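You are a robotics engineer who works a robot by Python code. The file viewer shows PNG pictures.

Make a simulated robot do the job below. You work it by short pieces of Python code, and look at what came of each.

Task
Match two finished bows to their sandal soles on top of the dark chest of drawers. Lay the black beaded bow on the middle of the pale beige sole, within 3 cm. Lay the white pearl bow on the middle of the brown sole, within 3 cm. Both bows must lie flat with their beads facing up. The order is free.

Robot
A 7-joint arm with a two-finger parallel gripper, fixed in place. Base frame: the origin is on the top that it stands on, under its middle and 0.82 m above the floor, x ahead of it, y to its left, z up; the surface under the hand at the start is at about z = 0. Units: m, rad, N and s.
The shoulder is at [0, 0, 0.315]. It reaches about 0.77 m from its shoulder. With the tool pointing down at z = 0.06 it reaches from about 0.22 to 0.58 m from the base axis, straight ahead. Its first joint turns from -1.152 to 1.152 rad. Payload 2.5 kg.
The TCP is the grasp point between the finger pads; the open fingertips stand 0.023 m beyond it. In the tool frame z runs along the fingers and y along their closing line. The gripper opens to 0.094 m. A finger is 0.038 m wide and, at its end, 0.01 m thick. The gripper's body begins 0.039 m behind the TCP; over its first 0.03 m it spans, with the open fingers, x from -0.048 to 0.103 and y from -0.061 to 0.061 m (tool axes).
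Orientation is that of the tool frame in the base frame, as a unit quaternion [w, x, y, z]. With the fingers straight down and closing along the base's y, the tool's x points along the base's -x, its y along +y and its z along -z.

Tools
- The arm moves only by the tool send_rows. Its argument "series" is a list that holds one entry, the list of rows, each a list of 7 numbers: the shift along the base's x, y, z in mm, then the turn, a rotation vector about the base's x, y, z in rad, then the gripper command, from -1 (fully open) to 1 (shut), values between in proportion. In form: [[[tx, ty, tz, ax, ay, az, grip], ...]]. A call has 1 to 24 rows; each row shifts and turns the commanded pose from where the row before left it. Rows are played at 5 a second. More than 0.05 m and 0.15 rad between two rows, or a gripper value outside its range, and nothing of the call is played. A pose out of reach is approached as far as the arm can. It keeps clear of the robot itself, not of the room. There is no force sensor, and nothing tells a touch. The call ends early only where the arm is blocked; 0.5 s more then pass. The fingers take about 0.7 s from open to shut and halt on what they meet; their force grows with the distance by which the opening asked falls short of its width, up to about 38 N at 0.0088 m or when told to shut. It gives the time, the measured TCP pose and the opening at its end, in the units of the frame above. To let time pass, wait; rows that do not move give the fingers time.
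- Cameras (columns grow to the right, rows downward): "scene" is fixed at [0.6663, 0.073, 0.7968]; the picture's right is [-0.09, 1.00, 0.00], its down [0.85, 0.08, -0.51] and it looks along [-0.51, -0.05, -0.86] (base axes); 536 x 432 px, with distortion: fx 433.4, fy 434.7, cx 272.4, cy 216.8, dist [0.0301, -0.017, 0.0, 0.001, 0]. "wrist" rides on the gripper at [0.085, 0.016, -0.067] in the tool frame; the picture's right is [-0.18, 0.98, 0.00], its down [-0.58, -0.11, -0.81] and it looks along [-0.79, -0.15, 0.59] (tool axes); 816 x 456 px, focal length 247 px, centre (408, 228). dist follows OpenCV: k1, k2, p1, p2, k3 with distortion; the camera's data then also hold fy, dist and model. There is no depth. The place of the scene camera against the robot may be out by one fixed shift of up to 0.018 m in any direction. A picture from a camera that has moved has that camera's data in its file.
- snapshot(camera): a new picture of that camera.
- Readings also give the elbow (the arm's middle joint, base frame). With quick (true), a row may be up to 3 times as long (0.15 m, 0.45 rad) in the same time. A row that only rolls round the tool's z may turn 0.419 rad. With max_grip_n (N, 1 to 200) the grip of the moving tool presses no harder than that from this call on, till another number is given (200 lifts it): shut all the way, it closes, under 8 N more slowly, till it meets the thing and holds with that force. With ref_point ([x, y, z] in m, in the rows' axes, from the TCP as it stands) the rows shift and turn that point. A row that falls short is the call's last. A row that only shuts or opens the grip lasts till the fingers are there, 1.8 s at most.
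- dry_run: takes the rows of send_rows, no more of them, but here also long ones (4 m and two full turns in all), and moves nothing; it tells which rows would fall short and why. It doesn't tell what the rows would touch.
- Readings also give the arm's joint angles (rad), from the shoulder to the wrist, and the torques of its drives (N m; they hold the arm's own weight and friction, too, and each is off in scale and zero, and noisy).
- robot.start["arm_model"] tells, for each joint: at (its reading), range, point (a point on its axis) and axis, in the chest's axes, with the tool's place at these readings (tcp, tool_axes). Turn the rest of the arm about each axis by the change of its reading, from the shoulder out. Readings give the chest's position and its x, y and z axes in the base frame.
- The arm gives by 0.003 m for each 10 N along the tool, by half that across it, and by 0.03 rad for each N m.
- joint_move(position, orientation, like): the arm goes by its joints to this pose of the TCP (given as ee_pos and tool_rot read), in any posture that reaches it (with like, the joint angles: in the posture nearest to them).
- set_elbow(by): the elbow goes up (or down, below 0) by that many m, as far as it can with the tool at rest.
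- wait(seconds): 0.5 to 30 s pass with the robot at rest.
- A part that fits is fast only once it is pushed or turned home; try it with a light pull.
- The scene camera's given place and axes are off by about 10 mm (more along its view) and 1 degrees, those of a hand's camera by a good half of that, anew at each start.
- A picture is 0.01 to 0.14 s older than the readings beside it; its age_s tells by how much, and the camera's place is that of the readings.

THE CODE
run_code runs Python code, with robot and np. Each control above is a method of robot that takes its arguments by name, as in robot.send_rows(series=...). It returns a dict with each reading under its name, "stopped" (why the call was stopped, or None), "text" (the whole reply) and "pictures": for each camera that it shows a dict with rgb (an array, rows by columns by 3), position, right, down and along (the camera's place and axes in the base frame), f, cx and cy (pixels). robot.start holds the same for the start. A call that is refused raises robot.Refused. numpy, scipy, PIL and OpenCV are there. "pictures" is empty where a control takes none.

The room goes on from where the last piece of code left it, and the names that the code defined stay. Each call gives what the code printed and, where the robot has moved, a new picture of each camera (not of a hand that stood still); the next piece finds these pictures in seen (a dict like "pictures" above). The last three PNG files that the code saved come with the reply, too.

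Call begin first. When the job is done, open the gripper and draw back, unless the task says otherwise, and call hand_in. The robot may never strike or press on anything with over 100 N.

Request:
begin()

```text
The code runs in /workdir/runs/start0.
time_s: 0.0
ee_pos: [0.2878, 0.1768, 0.255]
tool_rot: [0.0, -0.001, 1.0, -0.001]
finger_gap: 0.0938
joint angles: [-0.545, 0.218, 0.009, 2.068, -0.002, 0.857, 0.553]
joint torques: [-0.05, -10.27, -0.94, -4.95, 0.0, -0.1, 0.01]
elbow: [0.0756, 0.0469, 0.6018]
chest position: [-0.0015, 0.0009, 0.315]
chest axes: [[1.0, 0.0004, 0.0], [-0.0004, 1.0, 0.0], [0.0, 0.0, 1.0]]
at 0 s; pictures: scene, wrist
```

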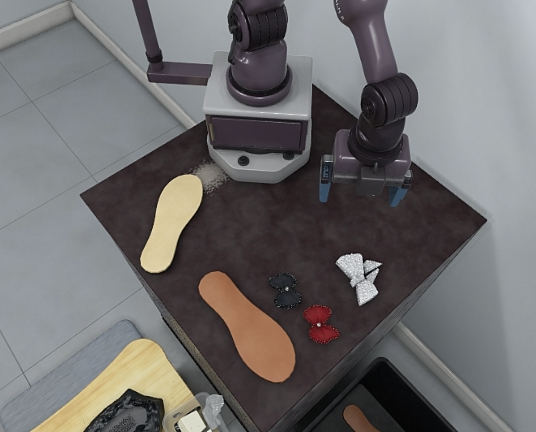

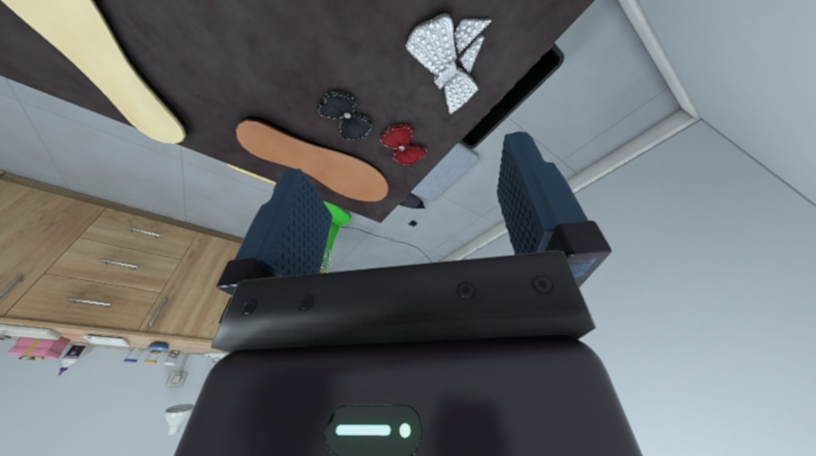

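```python
from PIL import Image
import cv2
print(robot.start.keys())
for k,v in robot.start.items():
    if k!='pictures': print(k, v)
for c,p in robot.start['pictures'].items():
    print(c,{k:(v if k!='rgb' else v.shape) for k,v in p.items()})
S=robot.start['pictures']['scene']; W=robot.start['pictures']['wrist']
Image.fromarray(S['rgb'][150:410,120:420]).resize((1200,1040),Image.BICUBIC).save('a.png')
Image.fromarray(W['rgb'][0:230,220:520]).resize((1200,920),Image.BICUBIC).save('b.png')
```

```text
dict_keys(['stopped', 'text', 'time_s', 'ee_pos', 'tool_rot', 'finger_gap', 'joint angles', 'joint torques', 'elbow', 'chest position', 'chest axes', 'pictures', 'arm_model'])
stopped None
text time_s: 0.0
ee_pos: [0.2878, 0.1768, 0.255]
tool_rot: [0.0, -0.001, 1.0, -0.001]
finger_gap: 0.0938
joint angles: [-0.545, 0.218, 0.009, 2.068, -0.002, 0.857, 0.553]
joint torques: [-0.05, -10.27, -0.94, -4.95, 0.0, -0.1, 0.01]
elbow: [0.0756, 0.0469, 0.6018]
chest position: [-0.0015, 0.0009, 0.315]
chest axes: [[1.0, 0.0004, 0.0], [-0.0004, 1.0, 0.0], [0.0, 0.0, 1.0]]
time_s 0.0
ee_pos [0.2878, 0.1768, 0.255]
tool_rot [0.0, -0.001, 1.0, -0.001]
finger_gap 0.0938
joint angles [-0.545, 0.218, 0.009, 2.068, -0.002, 0.857, 0.553]
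joint torques [-0.05, -10.27, -0.94, -4.95, 0.0, -0.1, 0.01]
elbow [0.0756, 0.0469, 0.6018]
chest position [-0.0015, 0.0009, 0.315]
chest axes [[1.0, 0.0004, 0.0], [-0.0004, 1.0, 0.0], [0.0, 0.0, 1.0]]
arm_model {'at': [-0.54419, 0.21747, 0.00855, 2.06804, -0.00244, 0.85608, 0.55362], 'range': [[-1.11701, 1.11701], [-1.46608, 2.05949], [-2.56563, 2.56563], [0.03491, 2.56563], [-2.86234, 2.86234], [-2.00713, 2.00713], [-3.00197, 3.00197]], 'point': [[0.0, 0.0, -0.115], [0.0, 0.0, 0.0], [0.0166, 0.0101, 0.0879], [0.0781, 0.0475, 0.287], [0.1551, 0.0951, 0.2448], [0.2861, 0.1761, 0.1111], [0.2861, 0.1761, 0.0471]], 'axis': [[0.0, 0.0, -1.0], [-0.5177, 0.8556, 0.0], [0.1847, 0.1117, 0.9764], [-0.5248, 0.8512, 0.0019], [0.6422, 0.3974, -0.6554], [-0.5262, 0.8503, 0.0], [0.0, -0.0001, -1.0]], 'slides': [False, False, False, False, False, False, False], 'tcp': [0.2861, 0.1761, -0.0599], 'tool_axes': [[-1.0, -0.0005, 0.0], [-0.0005, 1.0, -0.0001], [0.0, -0.0001, -1.0]]}
scene {'position': array([0.6663, 0.073 , 0.7968]), 'right': array([-0.0894,  0.996 ,  0.    ]), 'down': array([ 0.855 ,  0.0768, -0.5129]), 'along': array([-0.5108, -0.0459, -0.8585]), 'f': 433.4, 'cx': 272.4, 'cy': 216.8, 'fy': 434.7, 'dist': array([ 0.0301, -0.017 ,  0.    ,  0.001 ,  0.    ]), 'model': 'radial', 'age_s': 0.098, 'rgb': (432, 536, 3)}
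wrist {'position': array([0.2009, 0.1928, 0.3215]), 'right': array([1.826e-01, 9.832e-01, 1.000e-04]), 'down': array([ 0.5817, -0.1081,  0.8062]), 'along': array([ 0.7926, -0.1472, -0.5917]), 'f': 247.3, 'cx': 408.0, 'cy': 228.0, 'age_s': 0.034, 'rgb': (456, 816, 3)}
at 0 s; pictures: a.png, b.png
```

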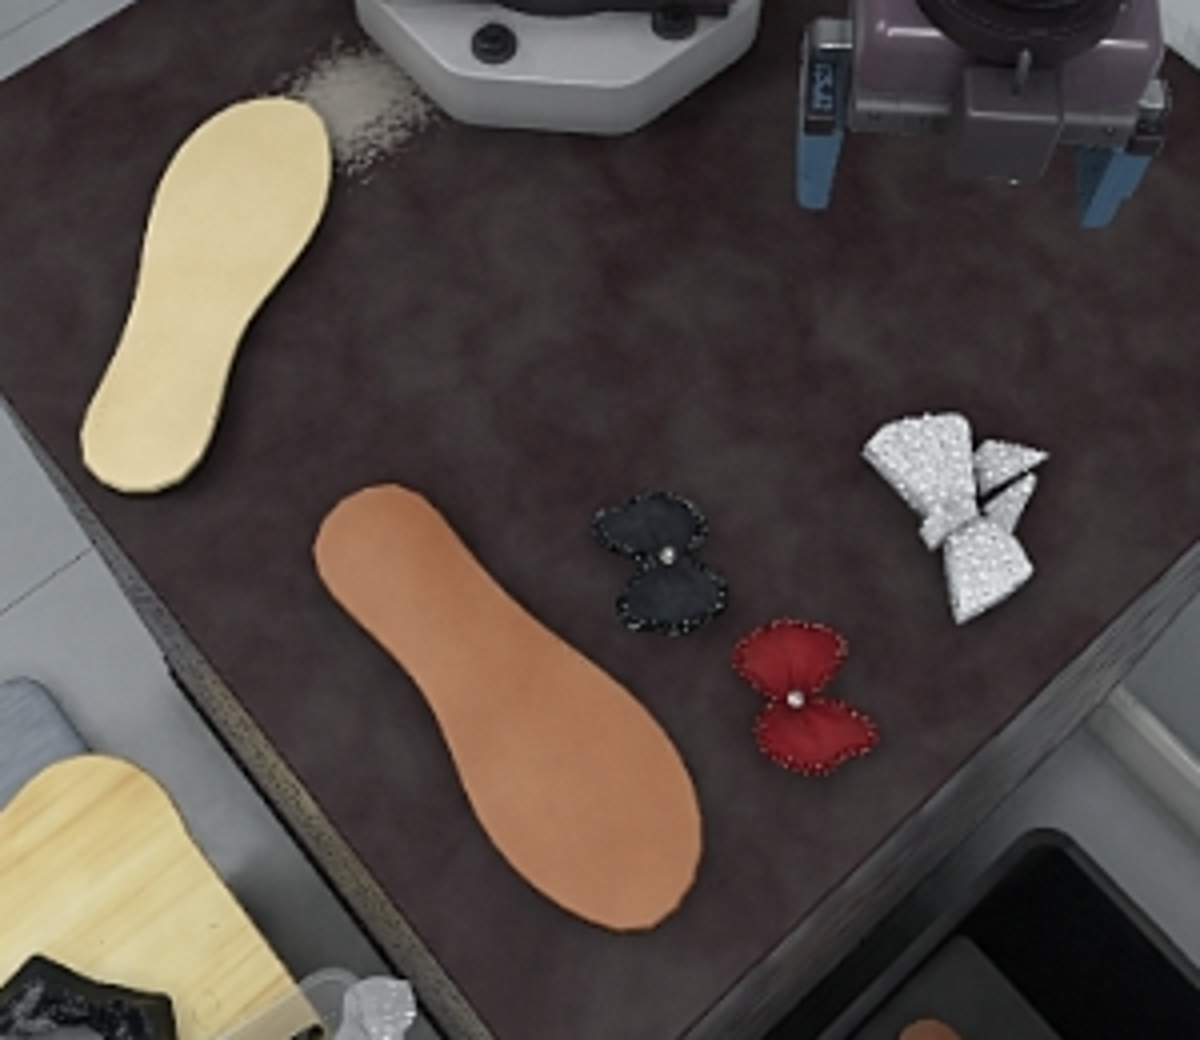

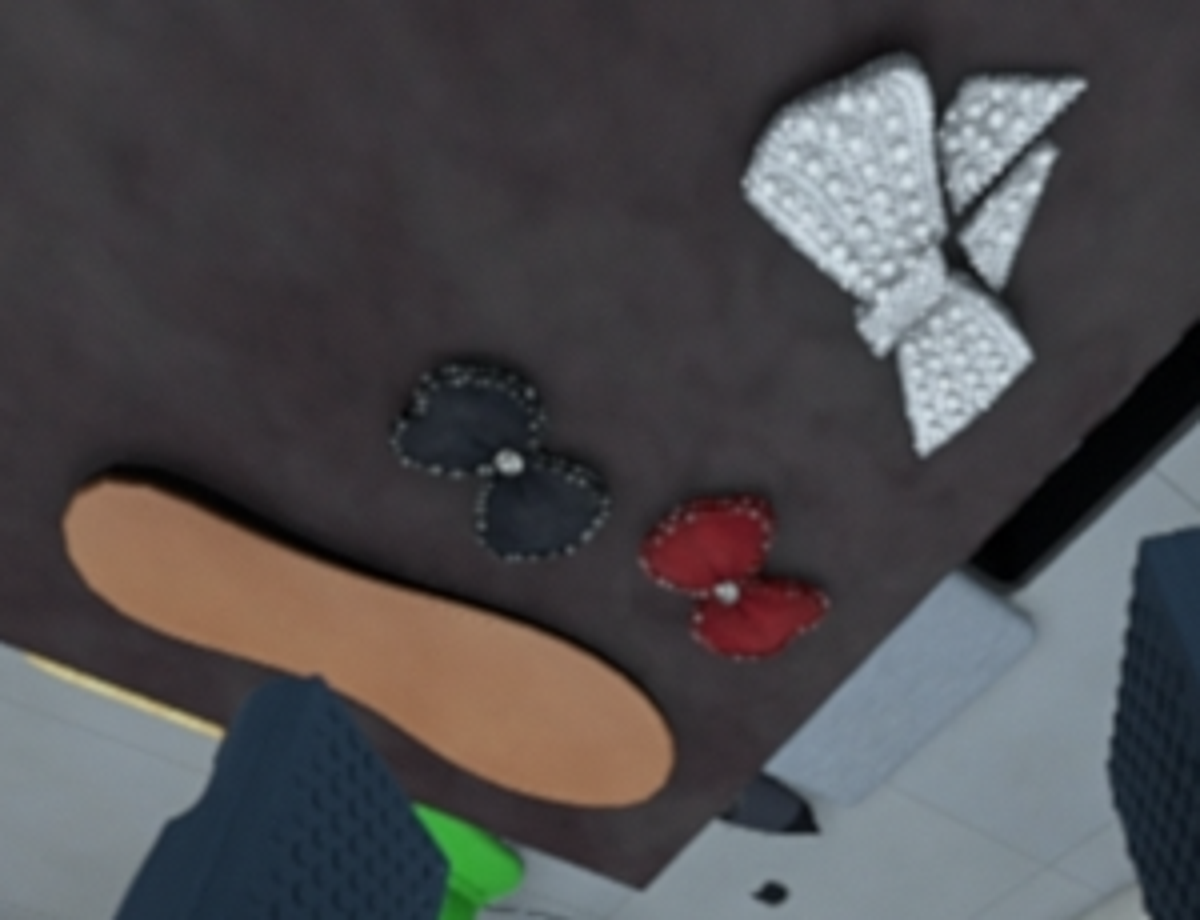

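```python
from scipy.spatial.transform import Rotation as R
from PIL import ImageDraw
def proj(c,P):
    P=np.asarray(P,float); d=P-np.asarray(c['position'])
    z=d@np.asarray(c['along']); x=d@np.asarray(c['right'])/z; y=d@np.asarray(c['down'])/z
    if 'dist' in c:
        k1,k2,p1,p2,k3=c['dist']; r2=x*x+y*y; f=1+k1*r2+k2*r2**2+k3*r2**3
        x,y=x*f+2*p1*x*y+p2*(r2+2*x*x), y*f+p1*(r2+2*y*y)+2*p2*x*y
    u=c['cx']+c['f']*x; v=c['cy']+c.get('fy',c['f'])*y
    u=np.where(z>0,u,-1e4)
    return np.stack([u,v],-1)
def ray(c,uv):
    u,v=uv
    x=(u-c['cx'])/c['f']; y=(v-c['cy'])/c.get('fy',c['f'])
    if 'dist' in c:
        p=cv2.undistortPoints(np.array([[[x,y]]],float),np.eye(3),np.array(c['dist'],float)); x,y=p[0,0]
    d=np.asarray(c['along'])+x*np.asarray(c['right'])+y*np.asarray(c['down'])
    return np.asarray(c['position'],float),d/np.linalg.norm(d)
def onz(c,uv,z=0):
    o,d=ray(c,uv); return o+d*(z-o[2])/d[2]
def tri(obs):
    A=np.zeros((3,3));b=np.zeros(3)
    rs=[ray(c,uv) for c,uv in obs]
    for o,d in rs:
        M=np.eye(3)-np.outer(d,d);A+=M;b+=M@o
    P=np.linalg.solve(A,b)
    return P,[float(np.linalg.norm(np.cross(P-o,d))) for o,d in rs]
def ortho(c,x0,x1,y0,y1,z=0,res=0.0005,grid=0.05,fn=None,gamma=1):
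    xs=np.arange(x0,x1,res); ys=np.arange(y0,y1,res)
    X,Y=np.meshgrid(xs,ys,indexing='ij')
    uv=proj(c,np.stack([X,Y,np.full_like(X,z)],-1)).astype(np.float32)
    im=cv2.remap(c['rgb'],uv[...,0],uv[...,1],cv2.INTER_CUBIC)
    if gamma!=1: im=(255*(im/255.)**gamma).astype(np.uint8)
    I=Image.fromarray(im)
    if grid:
        D=ImageDraw.Draw(I)
        for x in np.arange(np.ceil(x0/grid)*grid,x1,grid):
            r=(x-x0)/res; D.line([(0,r),(I.width,r)],fill=(0,200,200)); D.text((2,r+1),'x%.2f'%x,fill=(255,255,0))
        for y in np.arange(np.ceil(y0/grid)*grid,y1,grid):
            r=(y-y0)/res; D.line([(r,0),(r,I.height)],fill=(0,200,200)); D.text((r+2,2),'y%.2f'%y,fill=(255,255,0))
    if fn: I.save(fn)
    return I
ortho(S,0.05,0.65,-0.35,0.35,0.005,0.0007,fn='a.png')
ortho(W,0.05,0.65,-0.35,0.35,0.005,0.0007,fn='b.png')
print(tri([(S,(120+668/4-.5,150+555/4-.5)),(W,(220+510/4-.5,462/4-.5))]))
print(tri([(S,(120+796/4-.5,150+699/4-.5)),(W,(220+727/4-.5,593/4-.5))]))
```

```text
(array([0.35637786, 0.07693398, 0.00868307]), [0.005126811768222433, 0.005126811768222469])
(array([0.41951682, 0.13891552, 0.00895493]), [0.003075129146347892, 0.0030751291463477974])
at 0 s; pictures: a.png, b.png
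```

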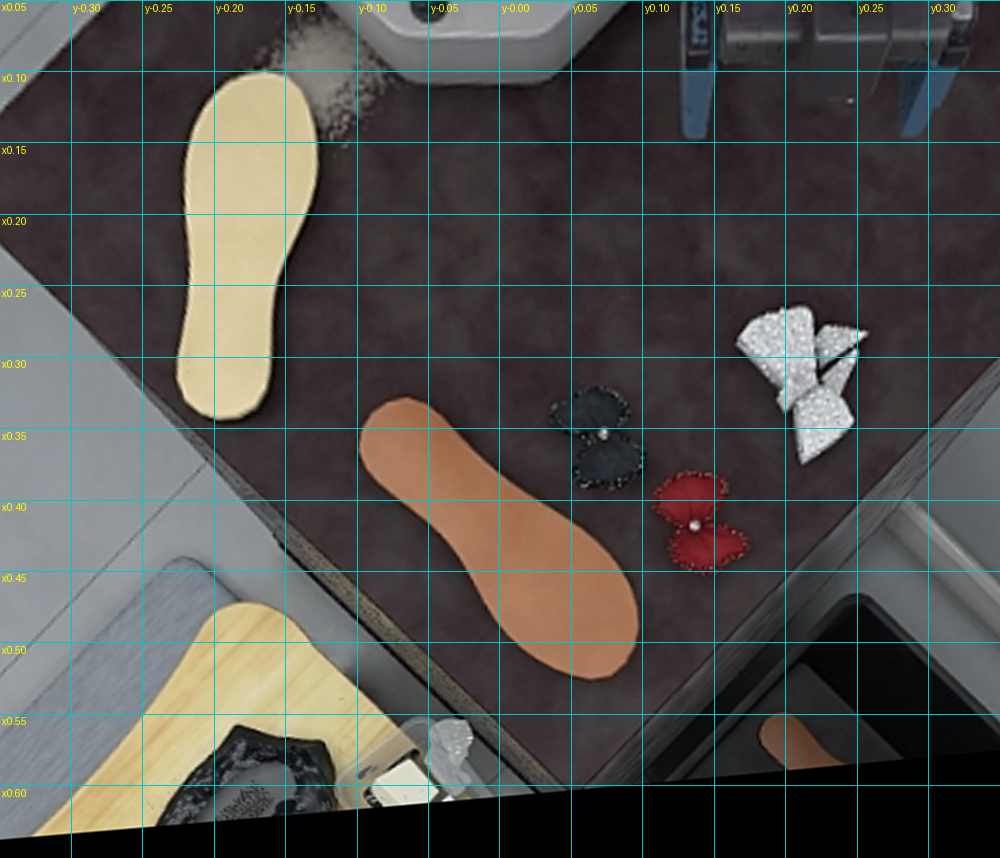

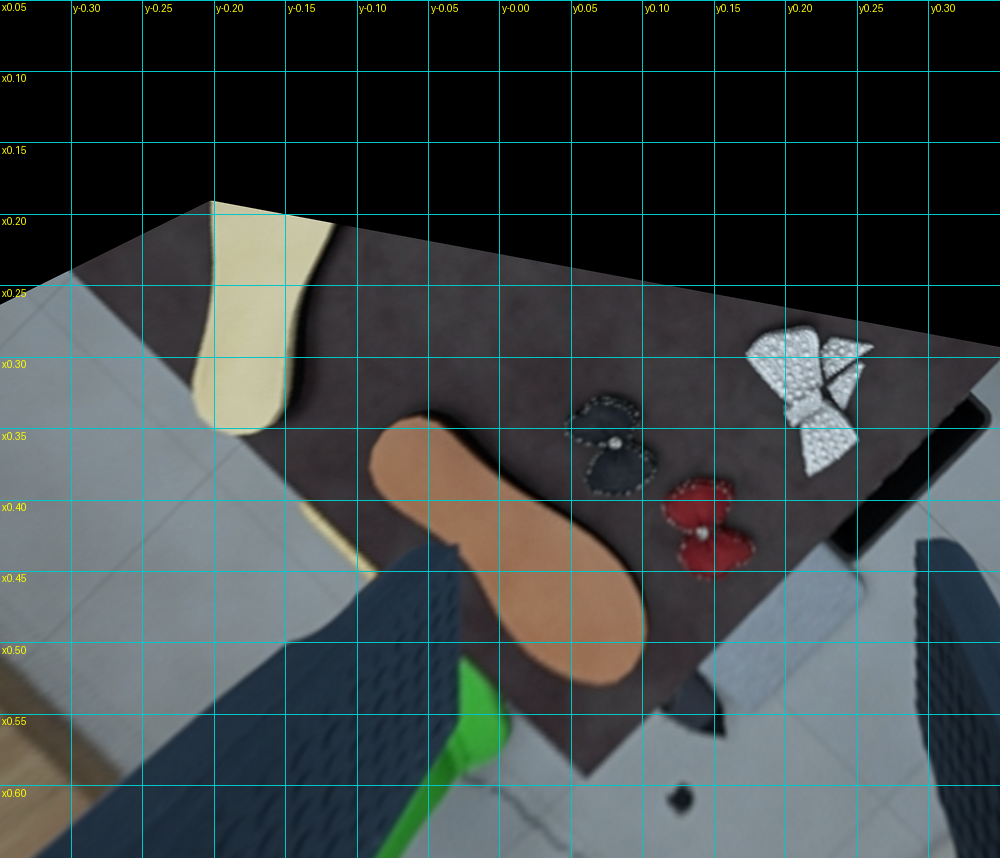

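```python
state={'pos':np.array(robot.start['ee_pos'],float),'q':np.array(robot.start['tool_rot'],float),'grip':-1.0}
def q2R(q): return R.from_quat([q[1],q[2],q[3],q[0]])
R0=q2R([0,0,1,0])
def Rdown(yaw,tilt=0):
    return R.from_euler('z',yaw,degrees=True)*R.from_euler('y',tilt,degrees=True)*R0
def upd(r):
    state['pos']=np.array(r['ee_pos'],float); state['q']=np.array(r['tool_rot'],float); state['r']=r
def show(r):
    Rm=q2R(r['tool_rot']); e=(Rm*R0.inv()).as_euler('ZYX',degrees=True)
    print('pos',r['ee_pos'],'ypr',np.round(e,1),'gap',r['finger_gap'],'stop',r['stopped'],'\n  q',r['joint angles'],'\n  tq',r['joint torques'])
def mkrows(p,Rt=None,grip=None,step=0.03,astep=0.12):
    p=np.array(p,float); d=p-state['pos']
    rv=np.zeros(3) if Rt is None else (Rt*q2R(state['q']).inv()).as_rotvec()
    n=int(max(1,np.ceil(np.linalg.norm(d)/step),np.ceil(np.linalg.norm(rv)/astep)))
    g=state['grip'] if grip is None else grip
    return [[*map(float,d*1000/n),*map(float,rv/n),float(g)] for _ in range(n)]
def move(p,Rt=None,grip=None,step=0.03,astep=0.12,quiet=False,**kw):
    rows=mkrows(p,Rt,grip,step,astep)
    state['grip']=rows[0][6]
    for i in range(0,len(rows),24):
        r=robot.send_rows(series=[rows[i:i+24]],**kw); upd(r)
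        if r['stopped']: break
    if not quiet: show(r)
    return r
def snap(c):
    return robot.snapshot(camera=c)['pictures'][c]
views={}
r=move([0.33,0.20,0.15],Rdown(0))
print(r['text'], r['pictures'].keys())
views['w1']=snap('wrist')
r=move([0.38,0.08,0.13],Rdown(0))
views['w2']=snap('wrist')
Image.fromarray(views['w1']['rgb']).save('a.png')
```

```text
pos [0.3299, 0.1985, 0.1496] ypr [-0.   0.1 -0.1] gap 0.0938 stop None 
  q [-0.536, 0.585, 0.007, 1.941, -0.007, 0.618, 0.546] 
  tq [-0.59, -13.68, -0.77, -3.56, 0.01, -0.17, 0.01]
time_s: 1.2
ee_pos: [0.3299, 0.1985, 0.1496]
tool_rot: [-0.001, 0.0, 1.0, -0.001]
finger_gap: 0.0938
joint angles: [-0.536, 0.585, 0.007, 1.941, -0.007, 0.618, 0.546]
joint torques: [-0.59, -13.68, -0.77, -3.56, 0.01, -0.17, 0.01]
elbow: [0.162, 0.0959, 0.551]
joints allow a turn about the tool's z of: [2.967, -4.363]
chest position: [-0.0015, 0.0009, 0.315]
chest axes: [[1.0, 0.0, 0.0], [0.0, 1.0, 0.0], [0.0, 0.0, 1.0]] dict_keys([])
pos [0.3792, 0.0816, 0.1302] ypr [0.1 0.  0. ] gap 0.0938 stop None 
  q [-0.206, 0.642, 0.009, 1.925, -0.007, 0.574, 0.218] 
  tq [-0.73, -13.87, -1.28, -4.28, -0.04, -0.06, 0.02]
at 3 s; pictures: scene, wrist, a.png
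```

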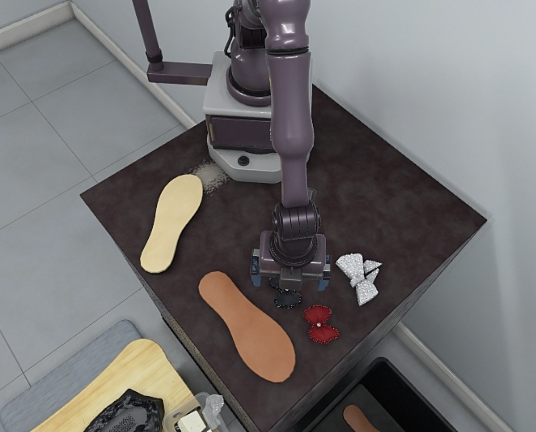

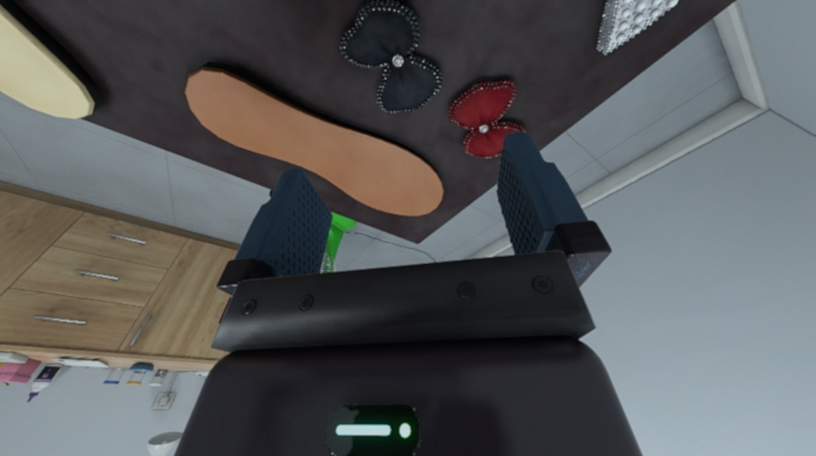

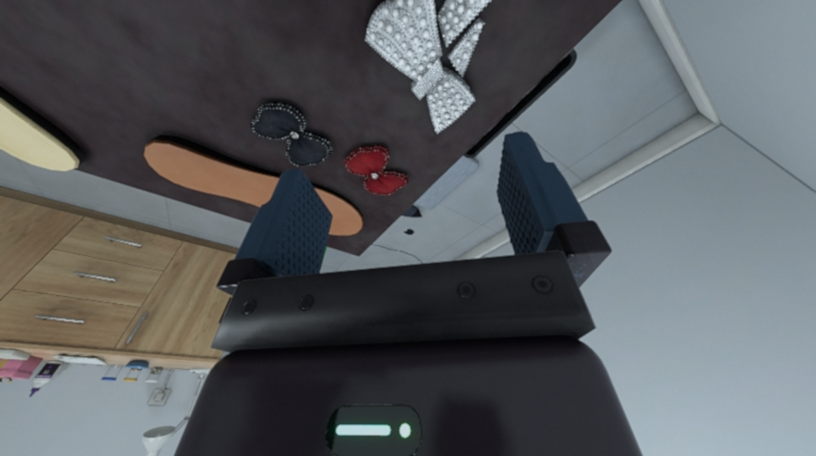

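```python
views['w0']=W
def look(name,p,yaw,tilt=0):
    move(p,Rdown(yaw,tilt),quiet=True); r=robot.wait(seconds=0.5); upd(r); show(r)
    views[name]=snap('wrist'); views[name]['ee']=(state['pos'].copy(),state['q'].copy())
look('w3',[0.34,0.08,0.07],0)
look('w4',[0.35,0.08,0.08],60)
look('w5',[0.35,0.08,0.08],-60)
def stack(names,fn,box=(200,0,620,220),s=2):
    ims=[np.array(Image.fromarray(views[n]['rgb']).crop(box).resize(((box[2]-box[0])*s,(box[3]-box[1])*s),Image.BICUBIC)) for n in names]
    Image.fromarray(np.vstack(ims)).save(fn)
stack(['w3','w4','w5'],'a.png')
```

```text
pos [0.3379, 0.0799, 0.0696] ypr [ 0.1  0.  -0.1] gap 0.0938 stop None 
  q [-0.229, 0.749, 0.003, 2.063, -0.007, 0.33, 0.239] 
  tq [-0.28, -13.42, -0.81, -2.54, 0.01, -0.07, 0.0]
pos [0.3516, 0.0778, 0.0805] ypr [59.6 -0.1  0.5] gap 0.0938 stop None 
  q [-0.01, 0.754, 0.241, 2.016, -0.393, 0.421, -0.487] 
  tq [-0.31, -13.57, 0.23, -2.52, 0.02, -0.12, 0.03]
pos [0.3488, 0.081, 0.0812] ypr [-59.7   0.1  -0.2] gap 0.0938 stop None 
  q [-0.414, 0.747, -0.216, 2.025, 0.374, 0.412, 0.951] 
  tq [-0.11, -13.52, -1.78, -2.83, 0.01, -0.12, -0.04]
at 11 s; pictures: scene, wrist, a.png
```

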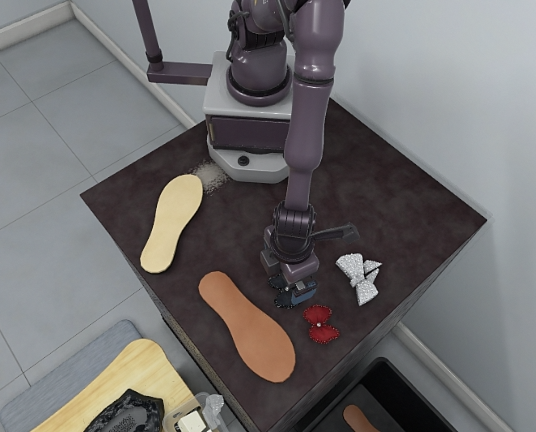

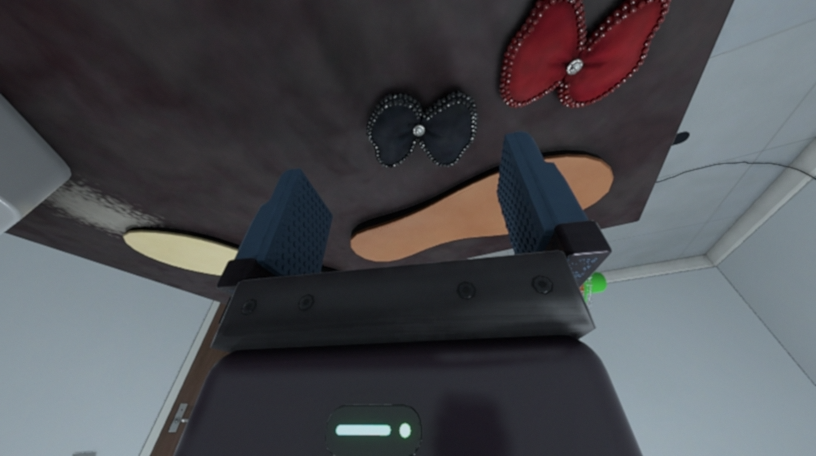

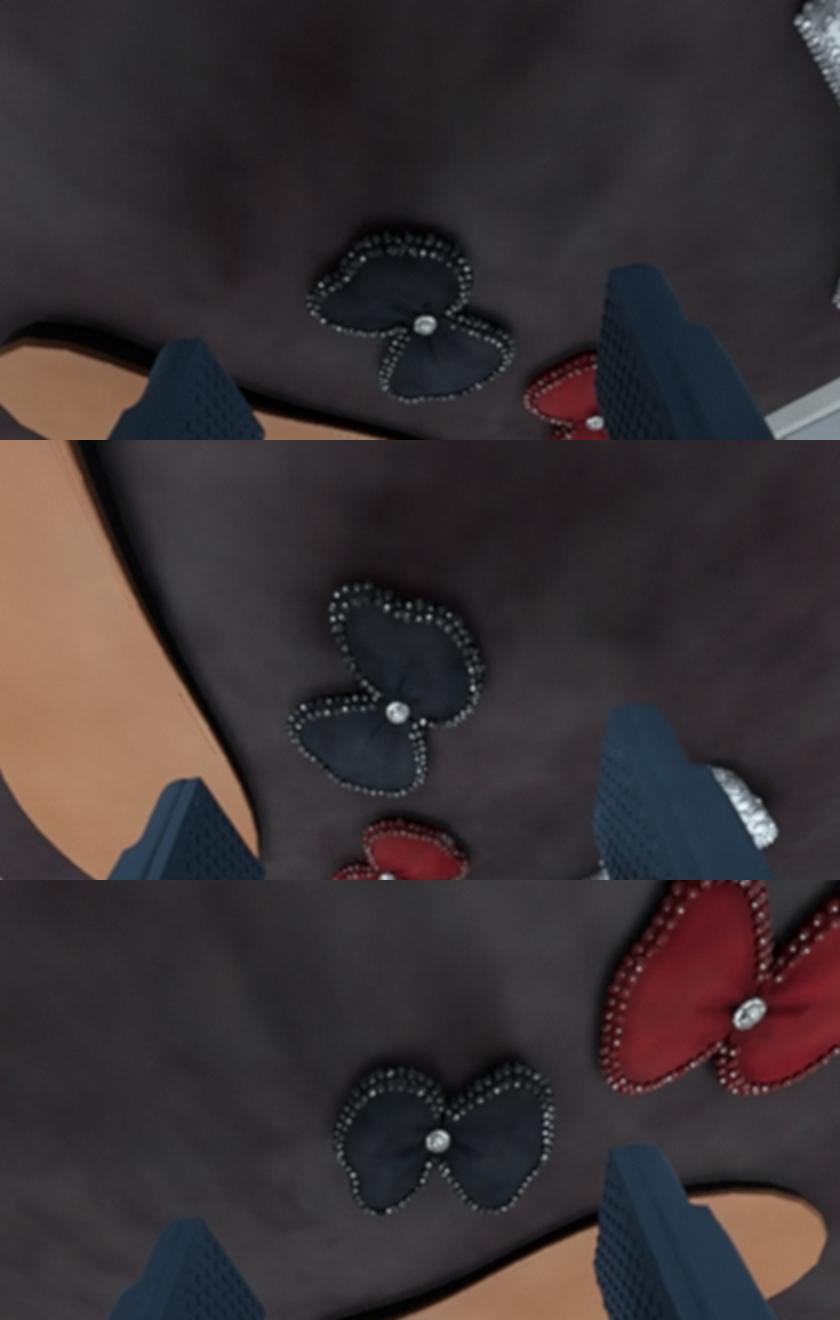

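```python
def refine(c,uv,r=7):
    im=c['rgb'].astype(float).min(2)
    u,v=uv
    for _ in range(3):
        u0,v0=int(round(u)),int(round(v))
        p=im[v0-r:v0+r+1,u0-r:u0+r+1]
        yy,xx=np.mgrid[v0-r:v0+r+1,u0-r:u0+r+1]
        w=np.clip(p-(0.5*p.max()),0,0.15*p.max())*(((xx-u)**2+(yy-v)**2)<=r*r)
        u,v=(w*xx).sum()/w.sum(),(w*yy).sum()/w.sum()
    return (u,v)
gb={'w0':(347,115),'w1':(294,135),'w2':(398,61),'w3':(412,162),'w4':(398.5,136),'w5':(419,130)}
gr={'w0':(401,148),'w1':(374,176),'w2':(483,128),'w3':(497,211),'w5':(574.5,66.5)}
gb={k:refine(views[k],v,6 if k in('w0','w1') else 8) for k,v in gb.items()}
gr={k:refine(views[k],v,6 if k in('w0','w1','w3') else 10) for k,v in gr.items()}
print(gb,gr)
print(tri([(views[k],v) for k,v in gb.items()]))
print(tri([(views[k],v) for k,v in gr.items()]))
print(tri([(views[k],gb[k]) for k in ['w3','w4','w5']]))
move([0.33,0.14,0.11],Rdown(-30),quiet=True)
look('w6',[0.31,0.22,0.10],-50)
look('w7',[0.30,0.21,0.09],10)
look('w8',[0.31,0.21,0.09],70)
stack(['w6','w7','w8'],'a.png')
```

```text
{'w0': (np.float64(346.8343789209536), np.float64(115.14805520702636)), 'w1': (np.float64(294.2227711527541), np.float64(134.73503691084613)), 'w2': (np.float64(397.5455669593174), np.float64(60.66338980256377)), 'w3': (np.float64(412.26434155141317), np.float64(161.6620565243536)), 'w4': (np.float64(398.0234769617491), np.float64(135.73236263605966)), 'w5': (np.float64(418.6209091813389), np.float64(129.872276932259))} {'w0': (np.float64(401.24433849821213), np.float64(147.45506555423123)), 'w1': (np.float64(374.1492165242165), np.float64(175.43433048433047)), 'w2': (np.float64(483.1560390097524), np.float64(128.27531882970743)), 'w3': (np.float64(497.1063606281843), np.float64(210.86800777351755)), 'w5': (np.float64(574.331586298807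), np.float64(66.14755820956725))}
(array([0.35947122, 0.08009589, 0.00469649]), [0.0005227535194604969, 0.0017613748522433612, 0.0015726268368724586, 0.0018379984556611323, 0.0016974297215628866, 0.0024148052660186484])
(array([0.42475235, 0.14057069, 0.001016  ]), [0.0004816047752708632, 0.0014409376935791542, 0.0007640980073607353, 0.0005786493169091845, 0.0023090636726194663])
(array([0.35791847, 0.0799236 , 0.00601347]), [0.0013332591671357612, 0.0023375978104412443, 0.0010807709247584475])
pos [0.3079, 0.2184, 0.1001] ypr [-50.3   0.2   0.2] gap 0.0938 stop None 
  q [-0.813, 0.719, -0.236, 1.962, 0.332, 0.496, 1.218] 
  tq [-0.08, -14.25, -1.75, -3.17, 0.0, -0.13, -0.03]
pos [0.3, 0.2101, 0.0893] ypr [10.2 -0.   0.1] gap 0.0938 stop None 
  q [-0.599, 0.719, 0.014, 2.0, -0.016, 0.421, 0.447] 
  tq [-0.3, -13.67, -0.99, -3.09, 0.05, -0.09, 0.01]
pos [0.3124, 0.2111, 0.0908] ypr [69.8  0.   0. ] gap 0.0938 stop None 
  q [-0.387, 0.754, 0.248, 1.955, -0.375, 0.476, -0.312] 
  tq [-0.27, -13.93, 0.54, -3.07, 0.03, -0.12, 0.01]
at 20 s; pictures: scene, wrist, a.png
```

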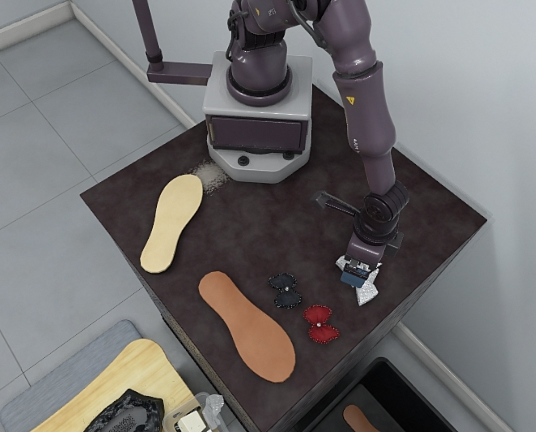

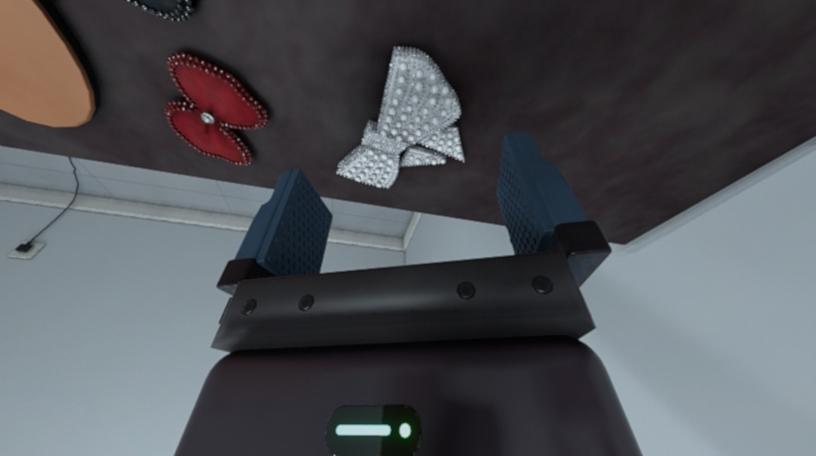

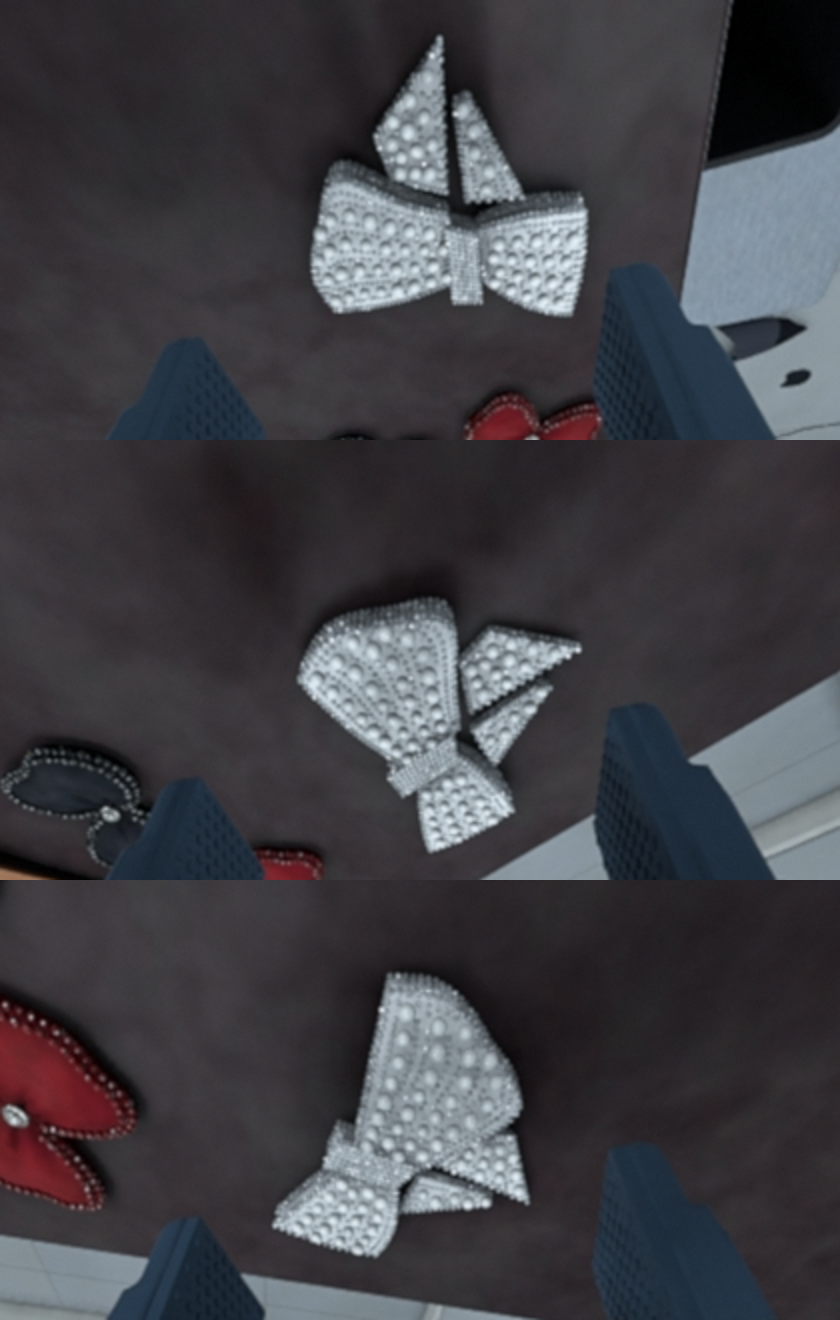

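```python
from scipy.optimize import least_squares
gr['w8']=refine(views['w8'],(207,118),9)
gb['w7']=refine(views['w7'],(254.5,187),6)
def cv(i,x,y): return (200+x/2-.25,(y-440*i)/2-.25)
tip={'w6':cv(0,440,36),'w7':cv(1,581,649),'w8':cv(2,529,1203),'w0':(220+1086/4-.4,83/4-.4)}
cor={'w6':cv(0,572,316),'w7':cv(1,430,852),'w8':cv(2,274,1226),'w0':(220+922/4-.4,457/4-.4),'w1':(437,133),'w2':(604,54)}
tracks=[gb,gr,tip,cor]
def corr(c,x):
    M=np.stack([c['right'],c['down'],c['along']],1)
    M2=M@R.from_rotvec(x[:3]).as_matrix()
    d=dict(c); d['right'],d['down'],d['along']=M2.T; d['position']=np.asarray(c['position'])+M@x[3:6]
    return d
def res(x):
    out=[]
    for i,t in enumerate(tracks):
        P=x[6+3*i:9+3*i]
        for k,uv in t.items(): out+=list((proj(corr(views[k],x),P)-uv)/(0.7 if i<2 else 1.5))
    out+=list(x[:3]/0.008)+list(x[3:6]/0.004)
    return np.array(out)
x0=np.concatenate([np.zeros(6)]+[tri([(views[k],v) for k,v in t.items()])[0] for t in tracks])
sol=least_squares(res,x0); X=sol.x
print(np.round(X[:6],4)); print(np.round(X[6:].reshape(-1,3),4)); print(np.round(sol.fun,1))
print(np.sqrt(np.diag(np.linalg.inv(sol.jac.T@sol.jac))).round(4))
CAL=X[:6].copy()
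def cw(c): return corr(c,CAL)
ims=[np.array(ortho(cw(views[k]),0.30,0.42,0.02,0.14,0.004,0.0003,grid=0.02,gamma=0.6)) for k in ['w2','w4','w5']]
Image.fromarray(np.hstack(ims)).save('a.png')
ims=[np.array(ortho(cw(views[k]),0.26,0.40,0.15,0.28,0.010,0.0003,grid=0.02)) for k in ['w6','w7','w8']]
Image.fromarray(np.hstack(ims)).save('b.png')
```

```text
[-0.0025 -0.0025  0.0085  0.002  -0.0023 -0.003 ]
[[ 0.3588  0.0816  0.0011]
 [ 0.4239  0.1432  0.0006]
 [ 0.2922  0.2668 -0.0014]
 [ 0.3804  0.2188  0.0065]]
[-0.4  0.1 -1.   0.9 -0.6 -0.9  0.7  2.4 -0.1 -0.6  0.1 -1.   0.6 -1.1
  0.1  0.5  0.1  0.   0.   0.1 -0.6  0.9 -0.3 -0.4  0.3 -0.1  0.5  0.9
  0.7 -0.8 -0.1 -0.2  0.4 -0.2 -0.6 -0.2  0.3 -0.4 -0.1 -0.1  0.1 -0.1
 -0.2  0.3  0.4  0.6 -0.3 -0.3  1.1  0.5 -0.6 -0.8]
[0.0025 0.0029 0.0023 0.0006 0.0032 0.0024 0.0003 0.0003 0.004  0.0008
 0.0004 0.0041 0.0006 0.0005 0.0042 0.0008 0.0007 0.0042]
at 20 s; pictures: a.png, b.png
```

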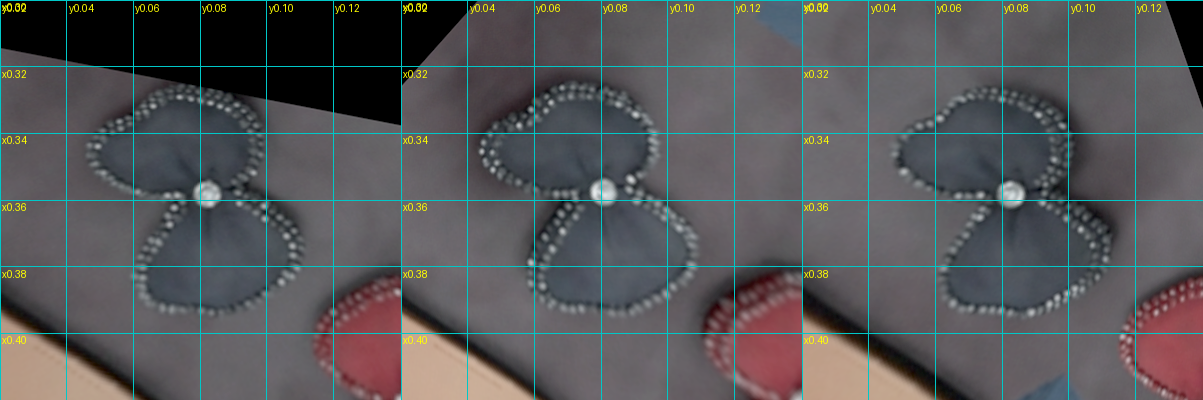

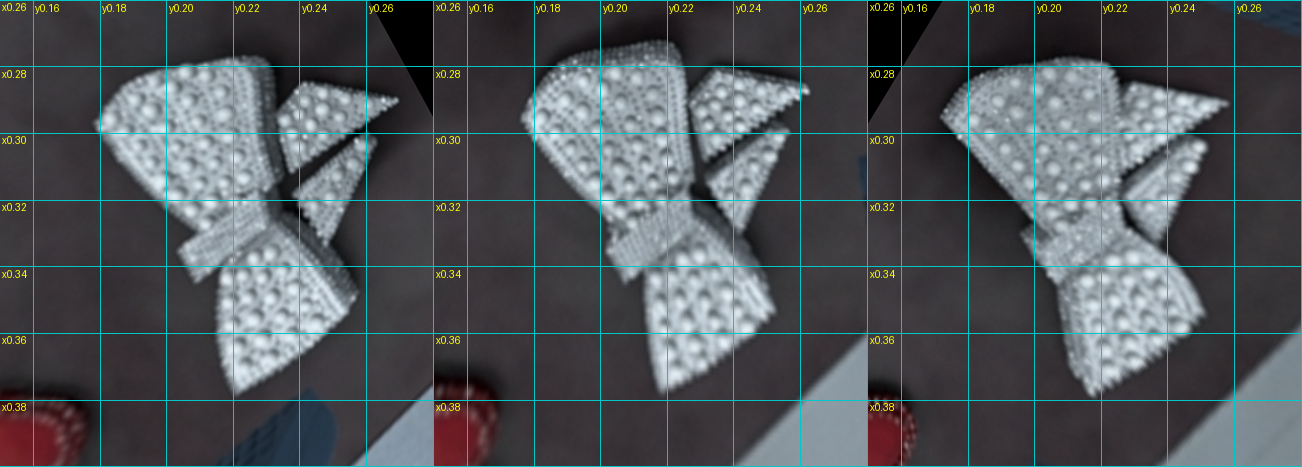

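```python
from scipy.ndimage import gaussian_filter as gf
def sweep(ks,box,zs,s1,s2,res=0.0004,ch=None):
    out=[]
    for z in zs:
        A=[]
        for k in ks:
            a=np.array(ortho(cw(views[k]),*box,z,res,grid=0)).astype(float)
            a=a.mean(2) if ch is None else (a[...,0]-a[...,1])
            a=gf(a,s1)-gf(a,s2); a-=a.mean(); A.append(a/a.std())
        out.append(np.mean([(A[i]*A[j]).mean() for i in range(len(A)) for j in range(i)]))
    out=np.array(out); return round(zs[out.argmax()],4),round(out.max(),2)
zs=np.arange(-0.02,0.025,0.0005)
print('table',sweep(['w3','w4','w5'],(0.29,0.32,0.06,0.12),zs,3,15))
print('table',sweep(['w3','w5'],(0.28,0.32,0.04,0.14),zs,3,15))
print('table',sweep(['w3','w4','w5'],(0.31,0.35,0.105,0.135),zs,3,15))
print('table',sweep(['w6','w7','w8'],(0.26,0.34,0.14,0.17),zs,3,15))
print('table',sweep(['w6','w7'],(0.24,0.268,0.17,0.26),zs,3,15))
print('table',sweep(['w3','w5'],(0.28,0.32,0.04,0.14),zs,3,20,ch=1))
print('blk',sweep(['w2','w3','w4','w5'],(0.33,0.395,0.045,0.11),zs,1,6))
print('wing1',sweep(['w6','w7','w8'],(0.288,0.312,0.195,0.218),zs,0.7,5))
print('wing2',sweep(['w6','w7','w8'],(0.342,0.362,0.22,0.24),zs,0.7,5))
print('knot',sweep(['w6','w7','w8'],(0.322,0.34,0.205,0.226),zs,0.7,5))
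print('tail',sweep(['w6','w7'],(0.286,0.30,0.237,0.255),zs,0.7,5))
ims=[np.array(ortho(cw(views[k]),0.32,0.55,-0.11,0.12,0.002,0.0005,grid=0.02)) for k in ['w0','w2']]
Image.fromarray(np.hstack(ims)).save('a.png')
Image.fromarray(views['w6']['rgb'][0:180,330:520]).resize((1140,1080),Image.LANCZOS).save('b.png')
```

```text
table (np.float64(-0.007), np.float64(0.43))
table (np.float64(-0.0075), np.float64(0.04))
table (np.float64(-0.005), np.float64(0.3))
table (np.float64(-0.0015), np.float64(0.22))
table (np.float64(0.0065), np.float64(0.07))
table (np.float64(-0.0055), np.float64(0.52))
blk (np.float64(0.001), np.float64(0.34))
wing1 (np.float64(0.0105), np.float64(0.41))
wing2 (np.float64(0.009), np.float64(0.36))
knot (np.float64(0.008), np.float64(0.56))
tail (np.float64(0.002), np.float64(0.57))
at 20 s; pictures: a.png, b.png
```

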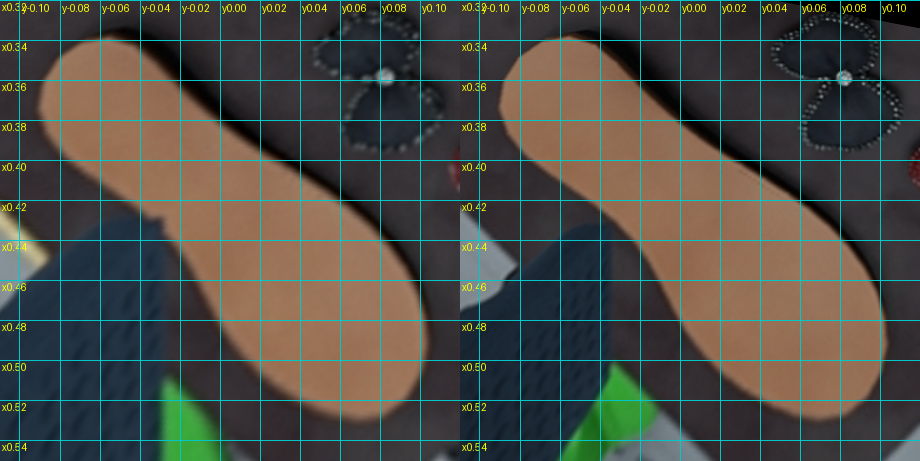

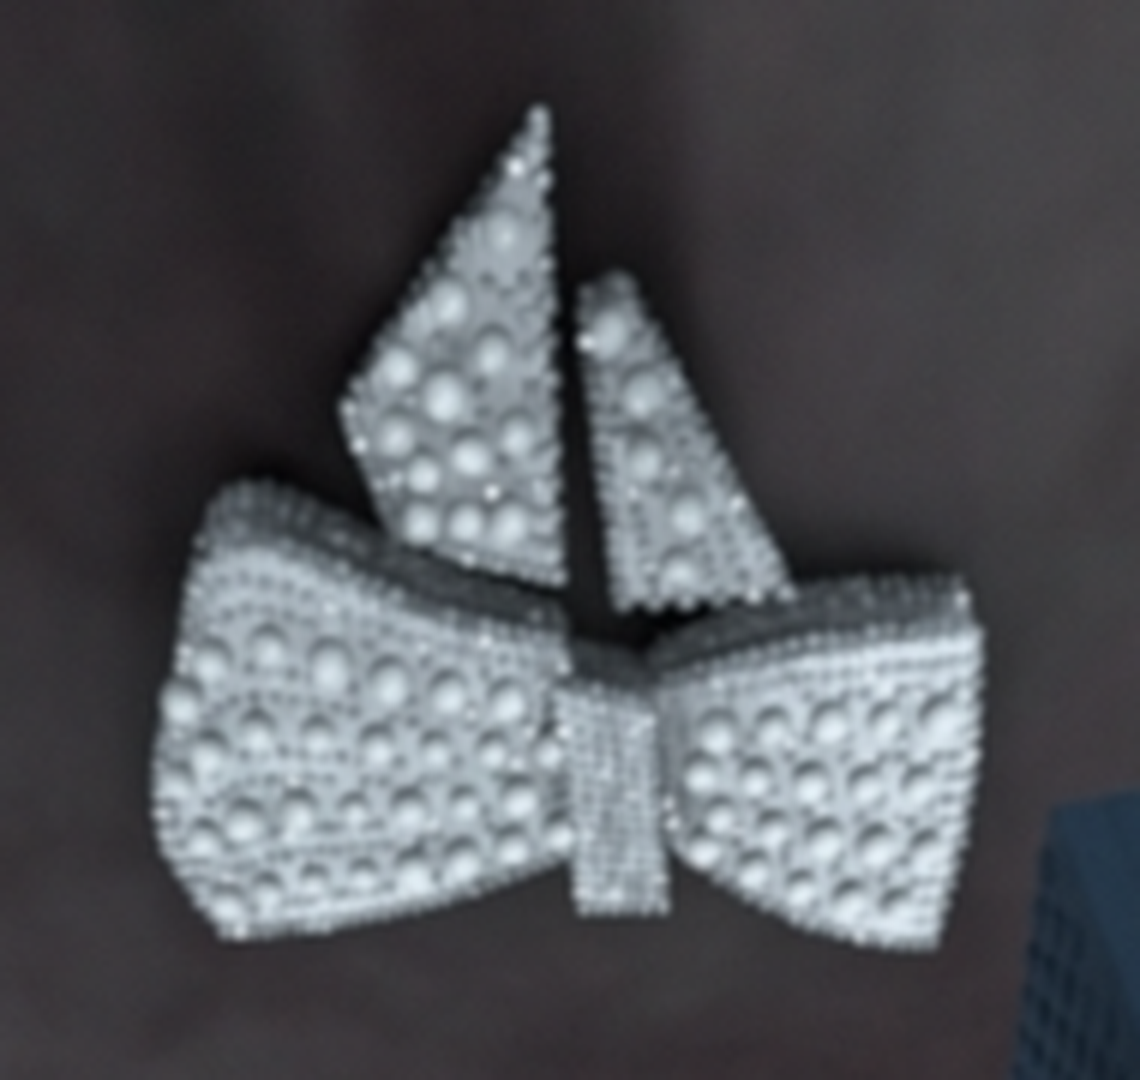

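```python
CAL[3:6]+=0.006*np.array([0,0.8062,-0.5917])
move([0.32,0.15,0.17],Rdown(30),quiet=True)
look('w9',[0.36,-0.03,0.19],10)
look('w10',[0.22,-0.15,0.20],-20)
def solecenter(c,box,z,kind,res=0.0005):
    a=np.array(ortho(c,*box,z,res,grid=0)).astype(int)
    m=((a[...,0]>110)&(a[...,0]-a[...,2]>20)).astype(np.uint8)
    n,l,st,ce=cv2.connectedComponentsWithStats(m); i=1+st[1:,4].argmax()
    rr,cc=np.nonzero(l==i); P=np.stack([box[0]+rr*res,box[2]+cc*res],1)
    mu=P.mean(0); w,V=np.linalg.eigh(np.cov((P-mu).T)); u=V[:,1]*np.sign(V[0,1]); v=np.array([-u[1],u[0]])
    s=(P-mu)@u; t=(P-mu)@v; sm=(s.max()+s.min())/2; k=abs(s-sm)<0.002
    print(kind,'centroid',mu.round(4),'bbox mid',(mu+u*sm+v*(t.max()+t.min())/2).round(4),'waist mid',(mu+u*sm+v*t[k].mean()).round(4),'ang',np.degrees(np.arctan2(u[1],u[0])).round(1),'len',np.ptp(s).round(4),'w mid',np.ptp(t[k]).round(4))
for z in (0.004,0.008,0.012):
    print(z)
    for k in ('w2','w9'): solecenter(cw(views[k]),(0.32,0.55,-0.11,0.12),z,'brown '+k)
    solecenter(cw(views['w10']),(0.08,0.37,-0.25,-0.10),z,'beige')
solecenter(S,(0.32,0.55,-0.11,0.12),0.008,'brown S'); solecenter(S,(0.08,0.37,-0.25,-0.10),0.008,'beige S')
ortho(cw(views['w10']),0.08,0.38,-0.28,-0.06,0.008,0.0005,grid=0.02,fn='a.png')
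Image.fromarray(views['w9']['rgb']).save('b.png')
```

```text
pos [0.3623, -0.0284, 0.1867] ypr [10.3 -0.   0.1] gap 0.0938 stop None 
  q [0.115, 0.443, 0.037, 2.018, -0.024, 0.679, -0.244] 
  tq [-0.67, -12.21, -1.06, -4.22, 0.08, -0.09, 0.02]
pos [0.2186, -0.1499, 0.2045] ypr [-20.1  -0.   -0.1] gap 0.0938 stop None 
  q [0.415, 0.155, -0.188, 2.389, 0.045, 0.599, -0.29] 
  tq [-0.43, -7.69, -0.95, -4.03, -0.01, -0.09, 0.02]
0.004
brown w2 centroid [0.4391 0.0109] bbox mid [0.4342 0.006 ] waist mid [0.4319 0.0082] ang 46.1 len 0.2472 w mid 0.07
brown w9 centroid [0.4364 0.0124] bbox mid [0.4324 0.0119] waist mid [0.4316 0.0128] ang 43.4 len 0.2443 w mid 0.0707
beige centroid [ 0.2696 -0.1805] bbox mid [ 0.2692 -0.1863] waist mid [ 0.273  -0.1727] ang -15.7 len 0.2276 w mid 0.0617
0.008
brown w2 centroid [0.4361 0.0128] bbox mid [0.4313 0.0078] waist mid [0.4291 0.01  ] ang 46.1 len 0.2422 w mid 0.069
brown w9 centroid [0.4338 0.0118] bbox mid [0.4299 0.0113] waist mid [0.4291 0.0122] ang 43.4 len 0.2405 w mid 0.07
beige centroid [ 0.2695 -0.1805] bbox mid [ 0.2694 -0.1864] waist mid [ 0.2737 -0.1719] ang -16.5 len 0.228 w mid 0.061
0.012
brown w2 centroid [0.4332 0.0146] bbox mid [0.4285 0.0097] waist mid [0.4263 0.0118] ang 46.1 len 0.2373 w mid 0.0676
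brown w9 centroid [0.4312 0.0112] bbox mid [0.4274 0.0107] waist mid [0.4266 0.0116] ang 43.4 len 0.2369 w mid 0.0686
beige centroid [ 0.2693 -0.1804] bbox mid [ 0.2696 -0.1867] waist mid [ 0.2744 -0.171 ] ang -17.2 len 0.2284 w mid 0.0608
brown S centroid [0.4312 0.0051] bbox mid [ 0.4263 -0.    ] waist mid [0.4251 0.0011] ang 45.2 len 0.2479 w mid 0.0697
beige S centroid [ 0.2155 -0.1803] bbox mid [ 0.2223 -0.1814] waist mid [ 0.2222 -0.1825] ang -8.4 len 0.2464 w mid 0.0724
at 26 s; pictures: scene, wrist, a.png, b.png
```

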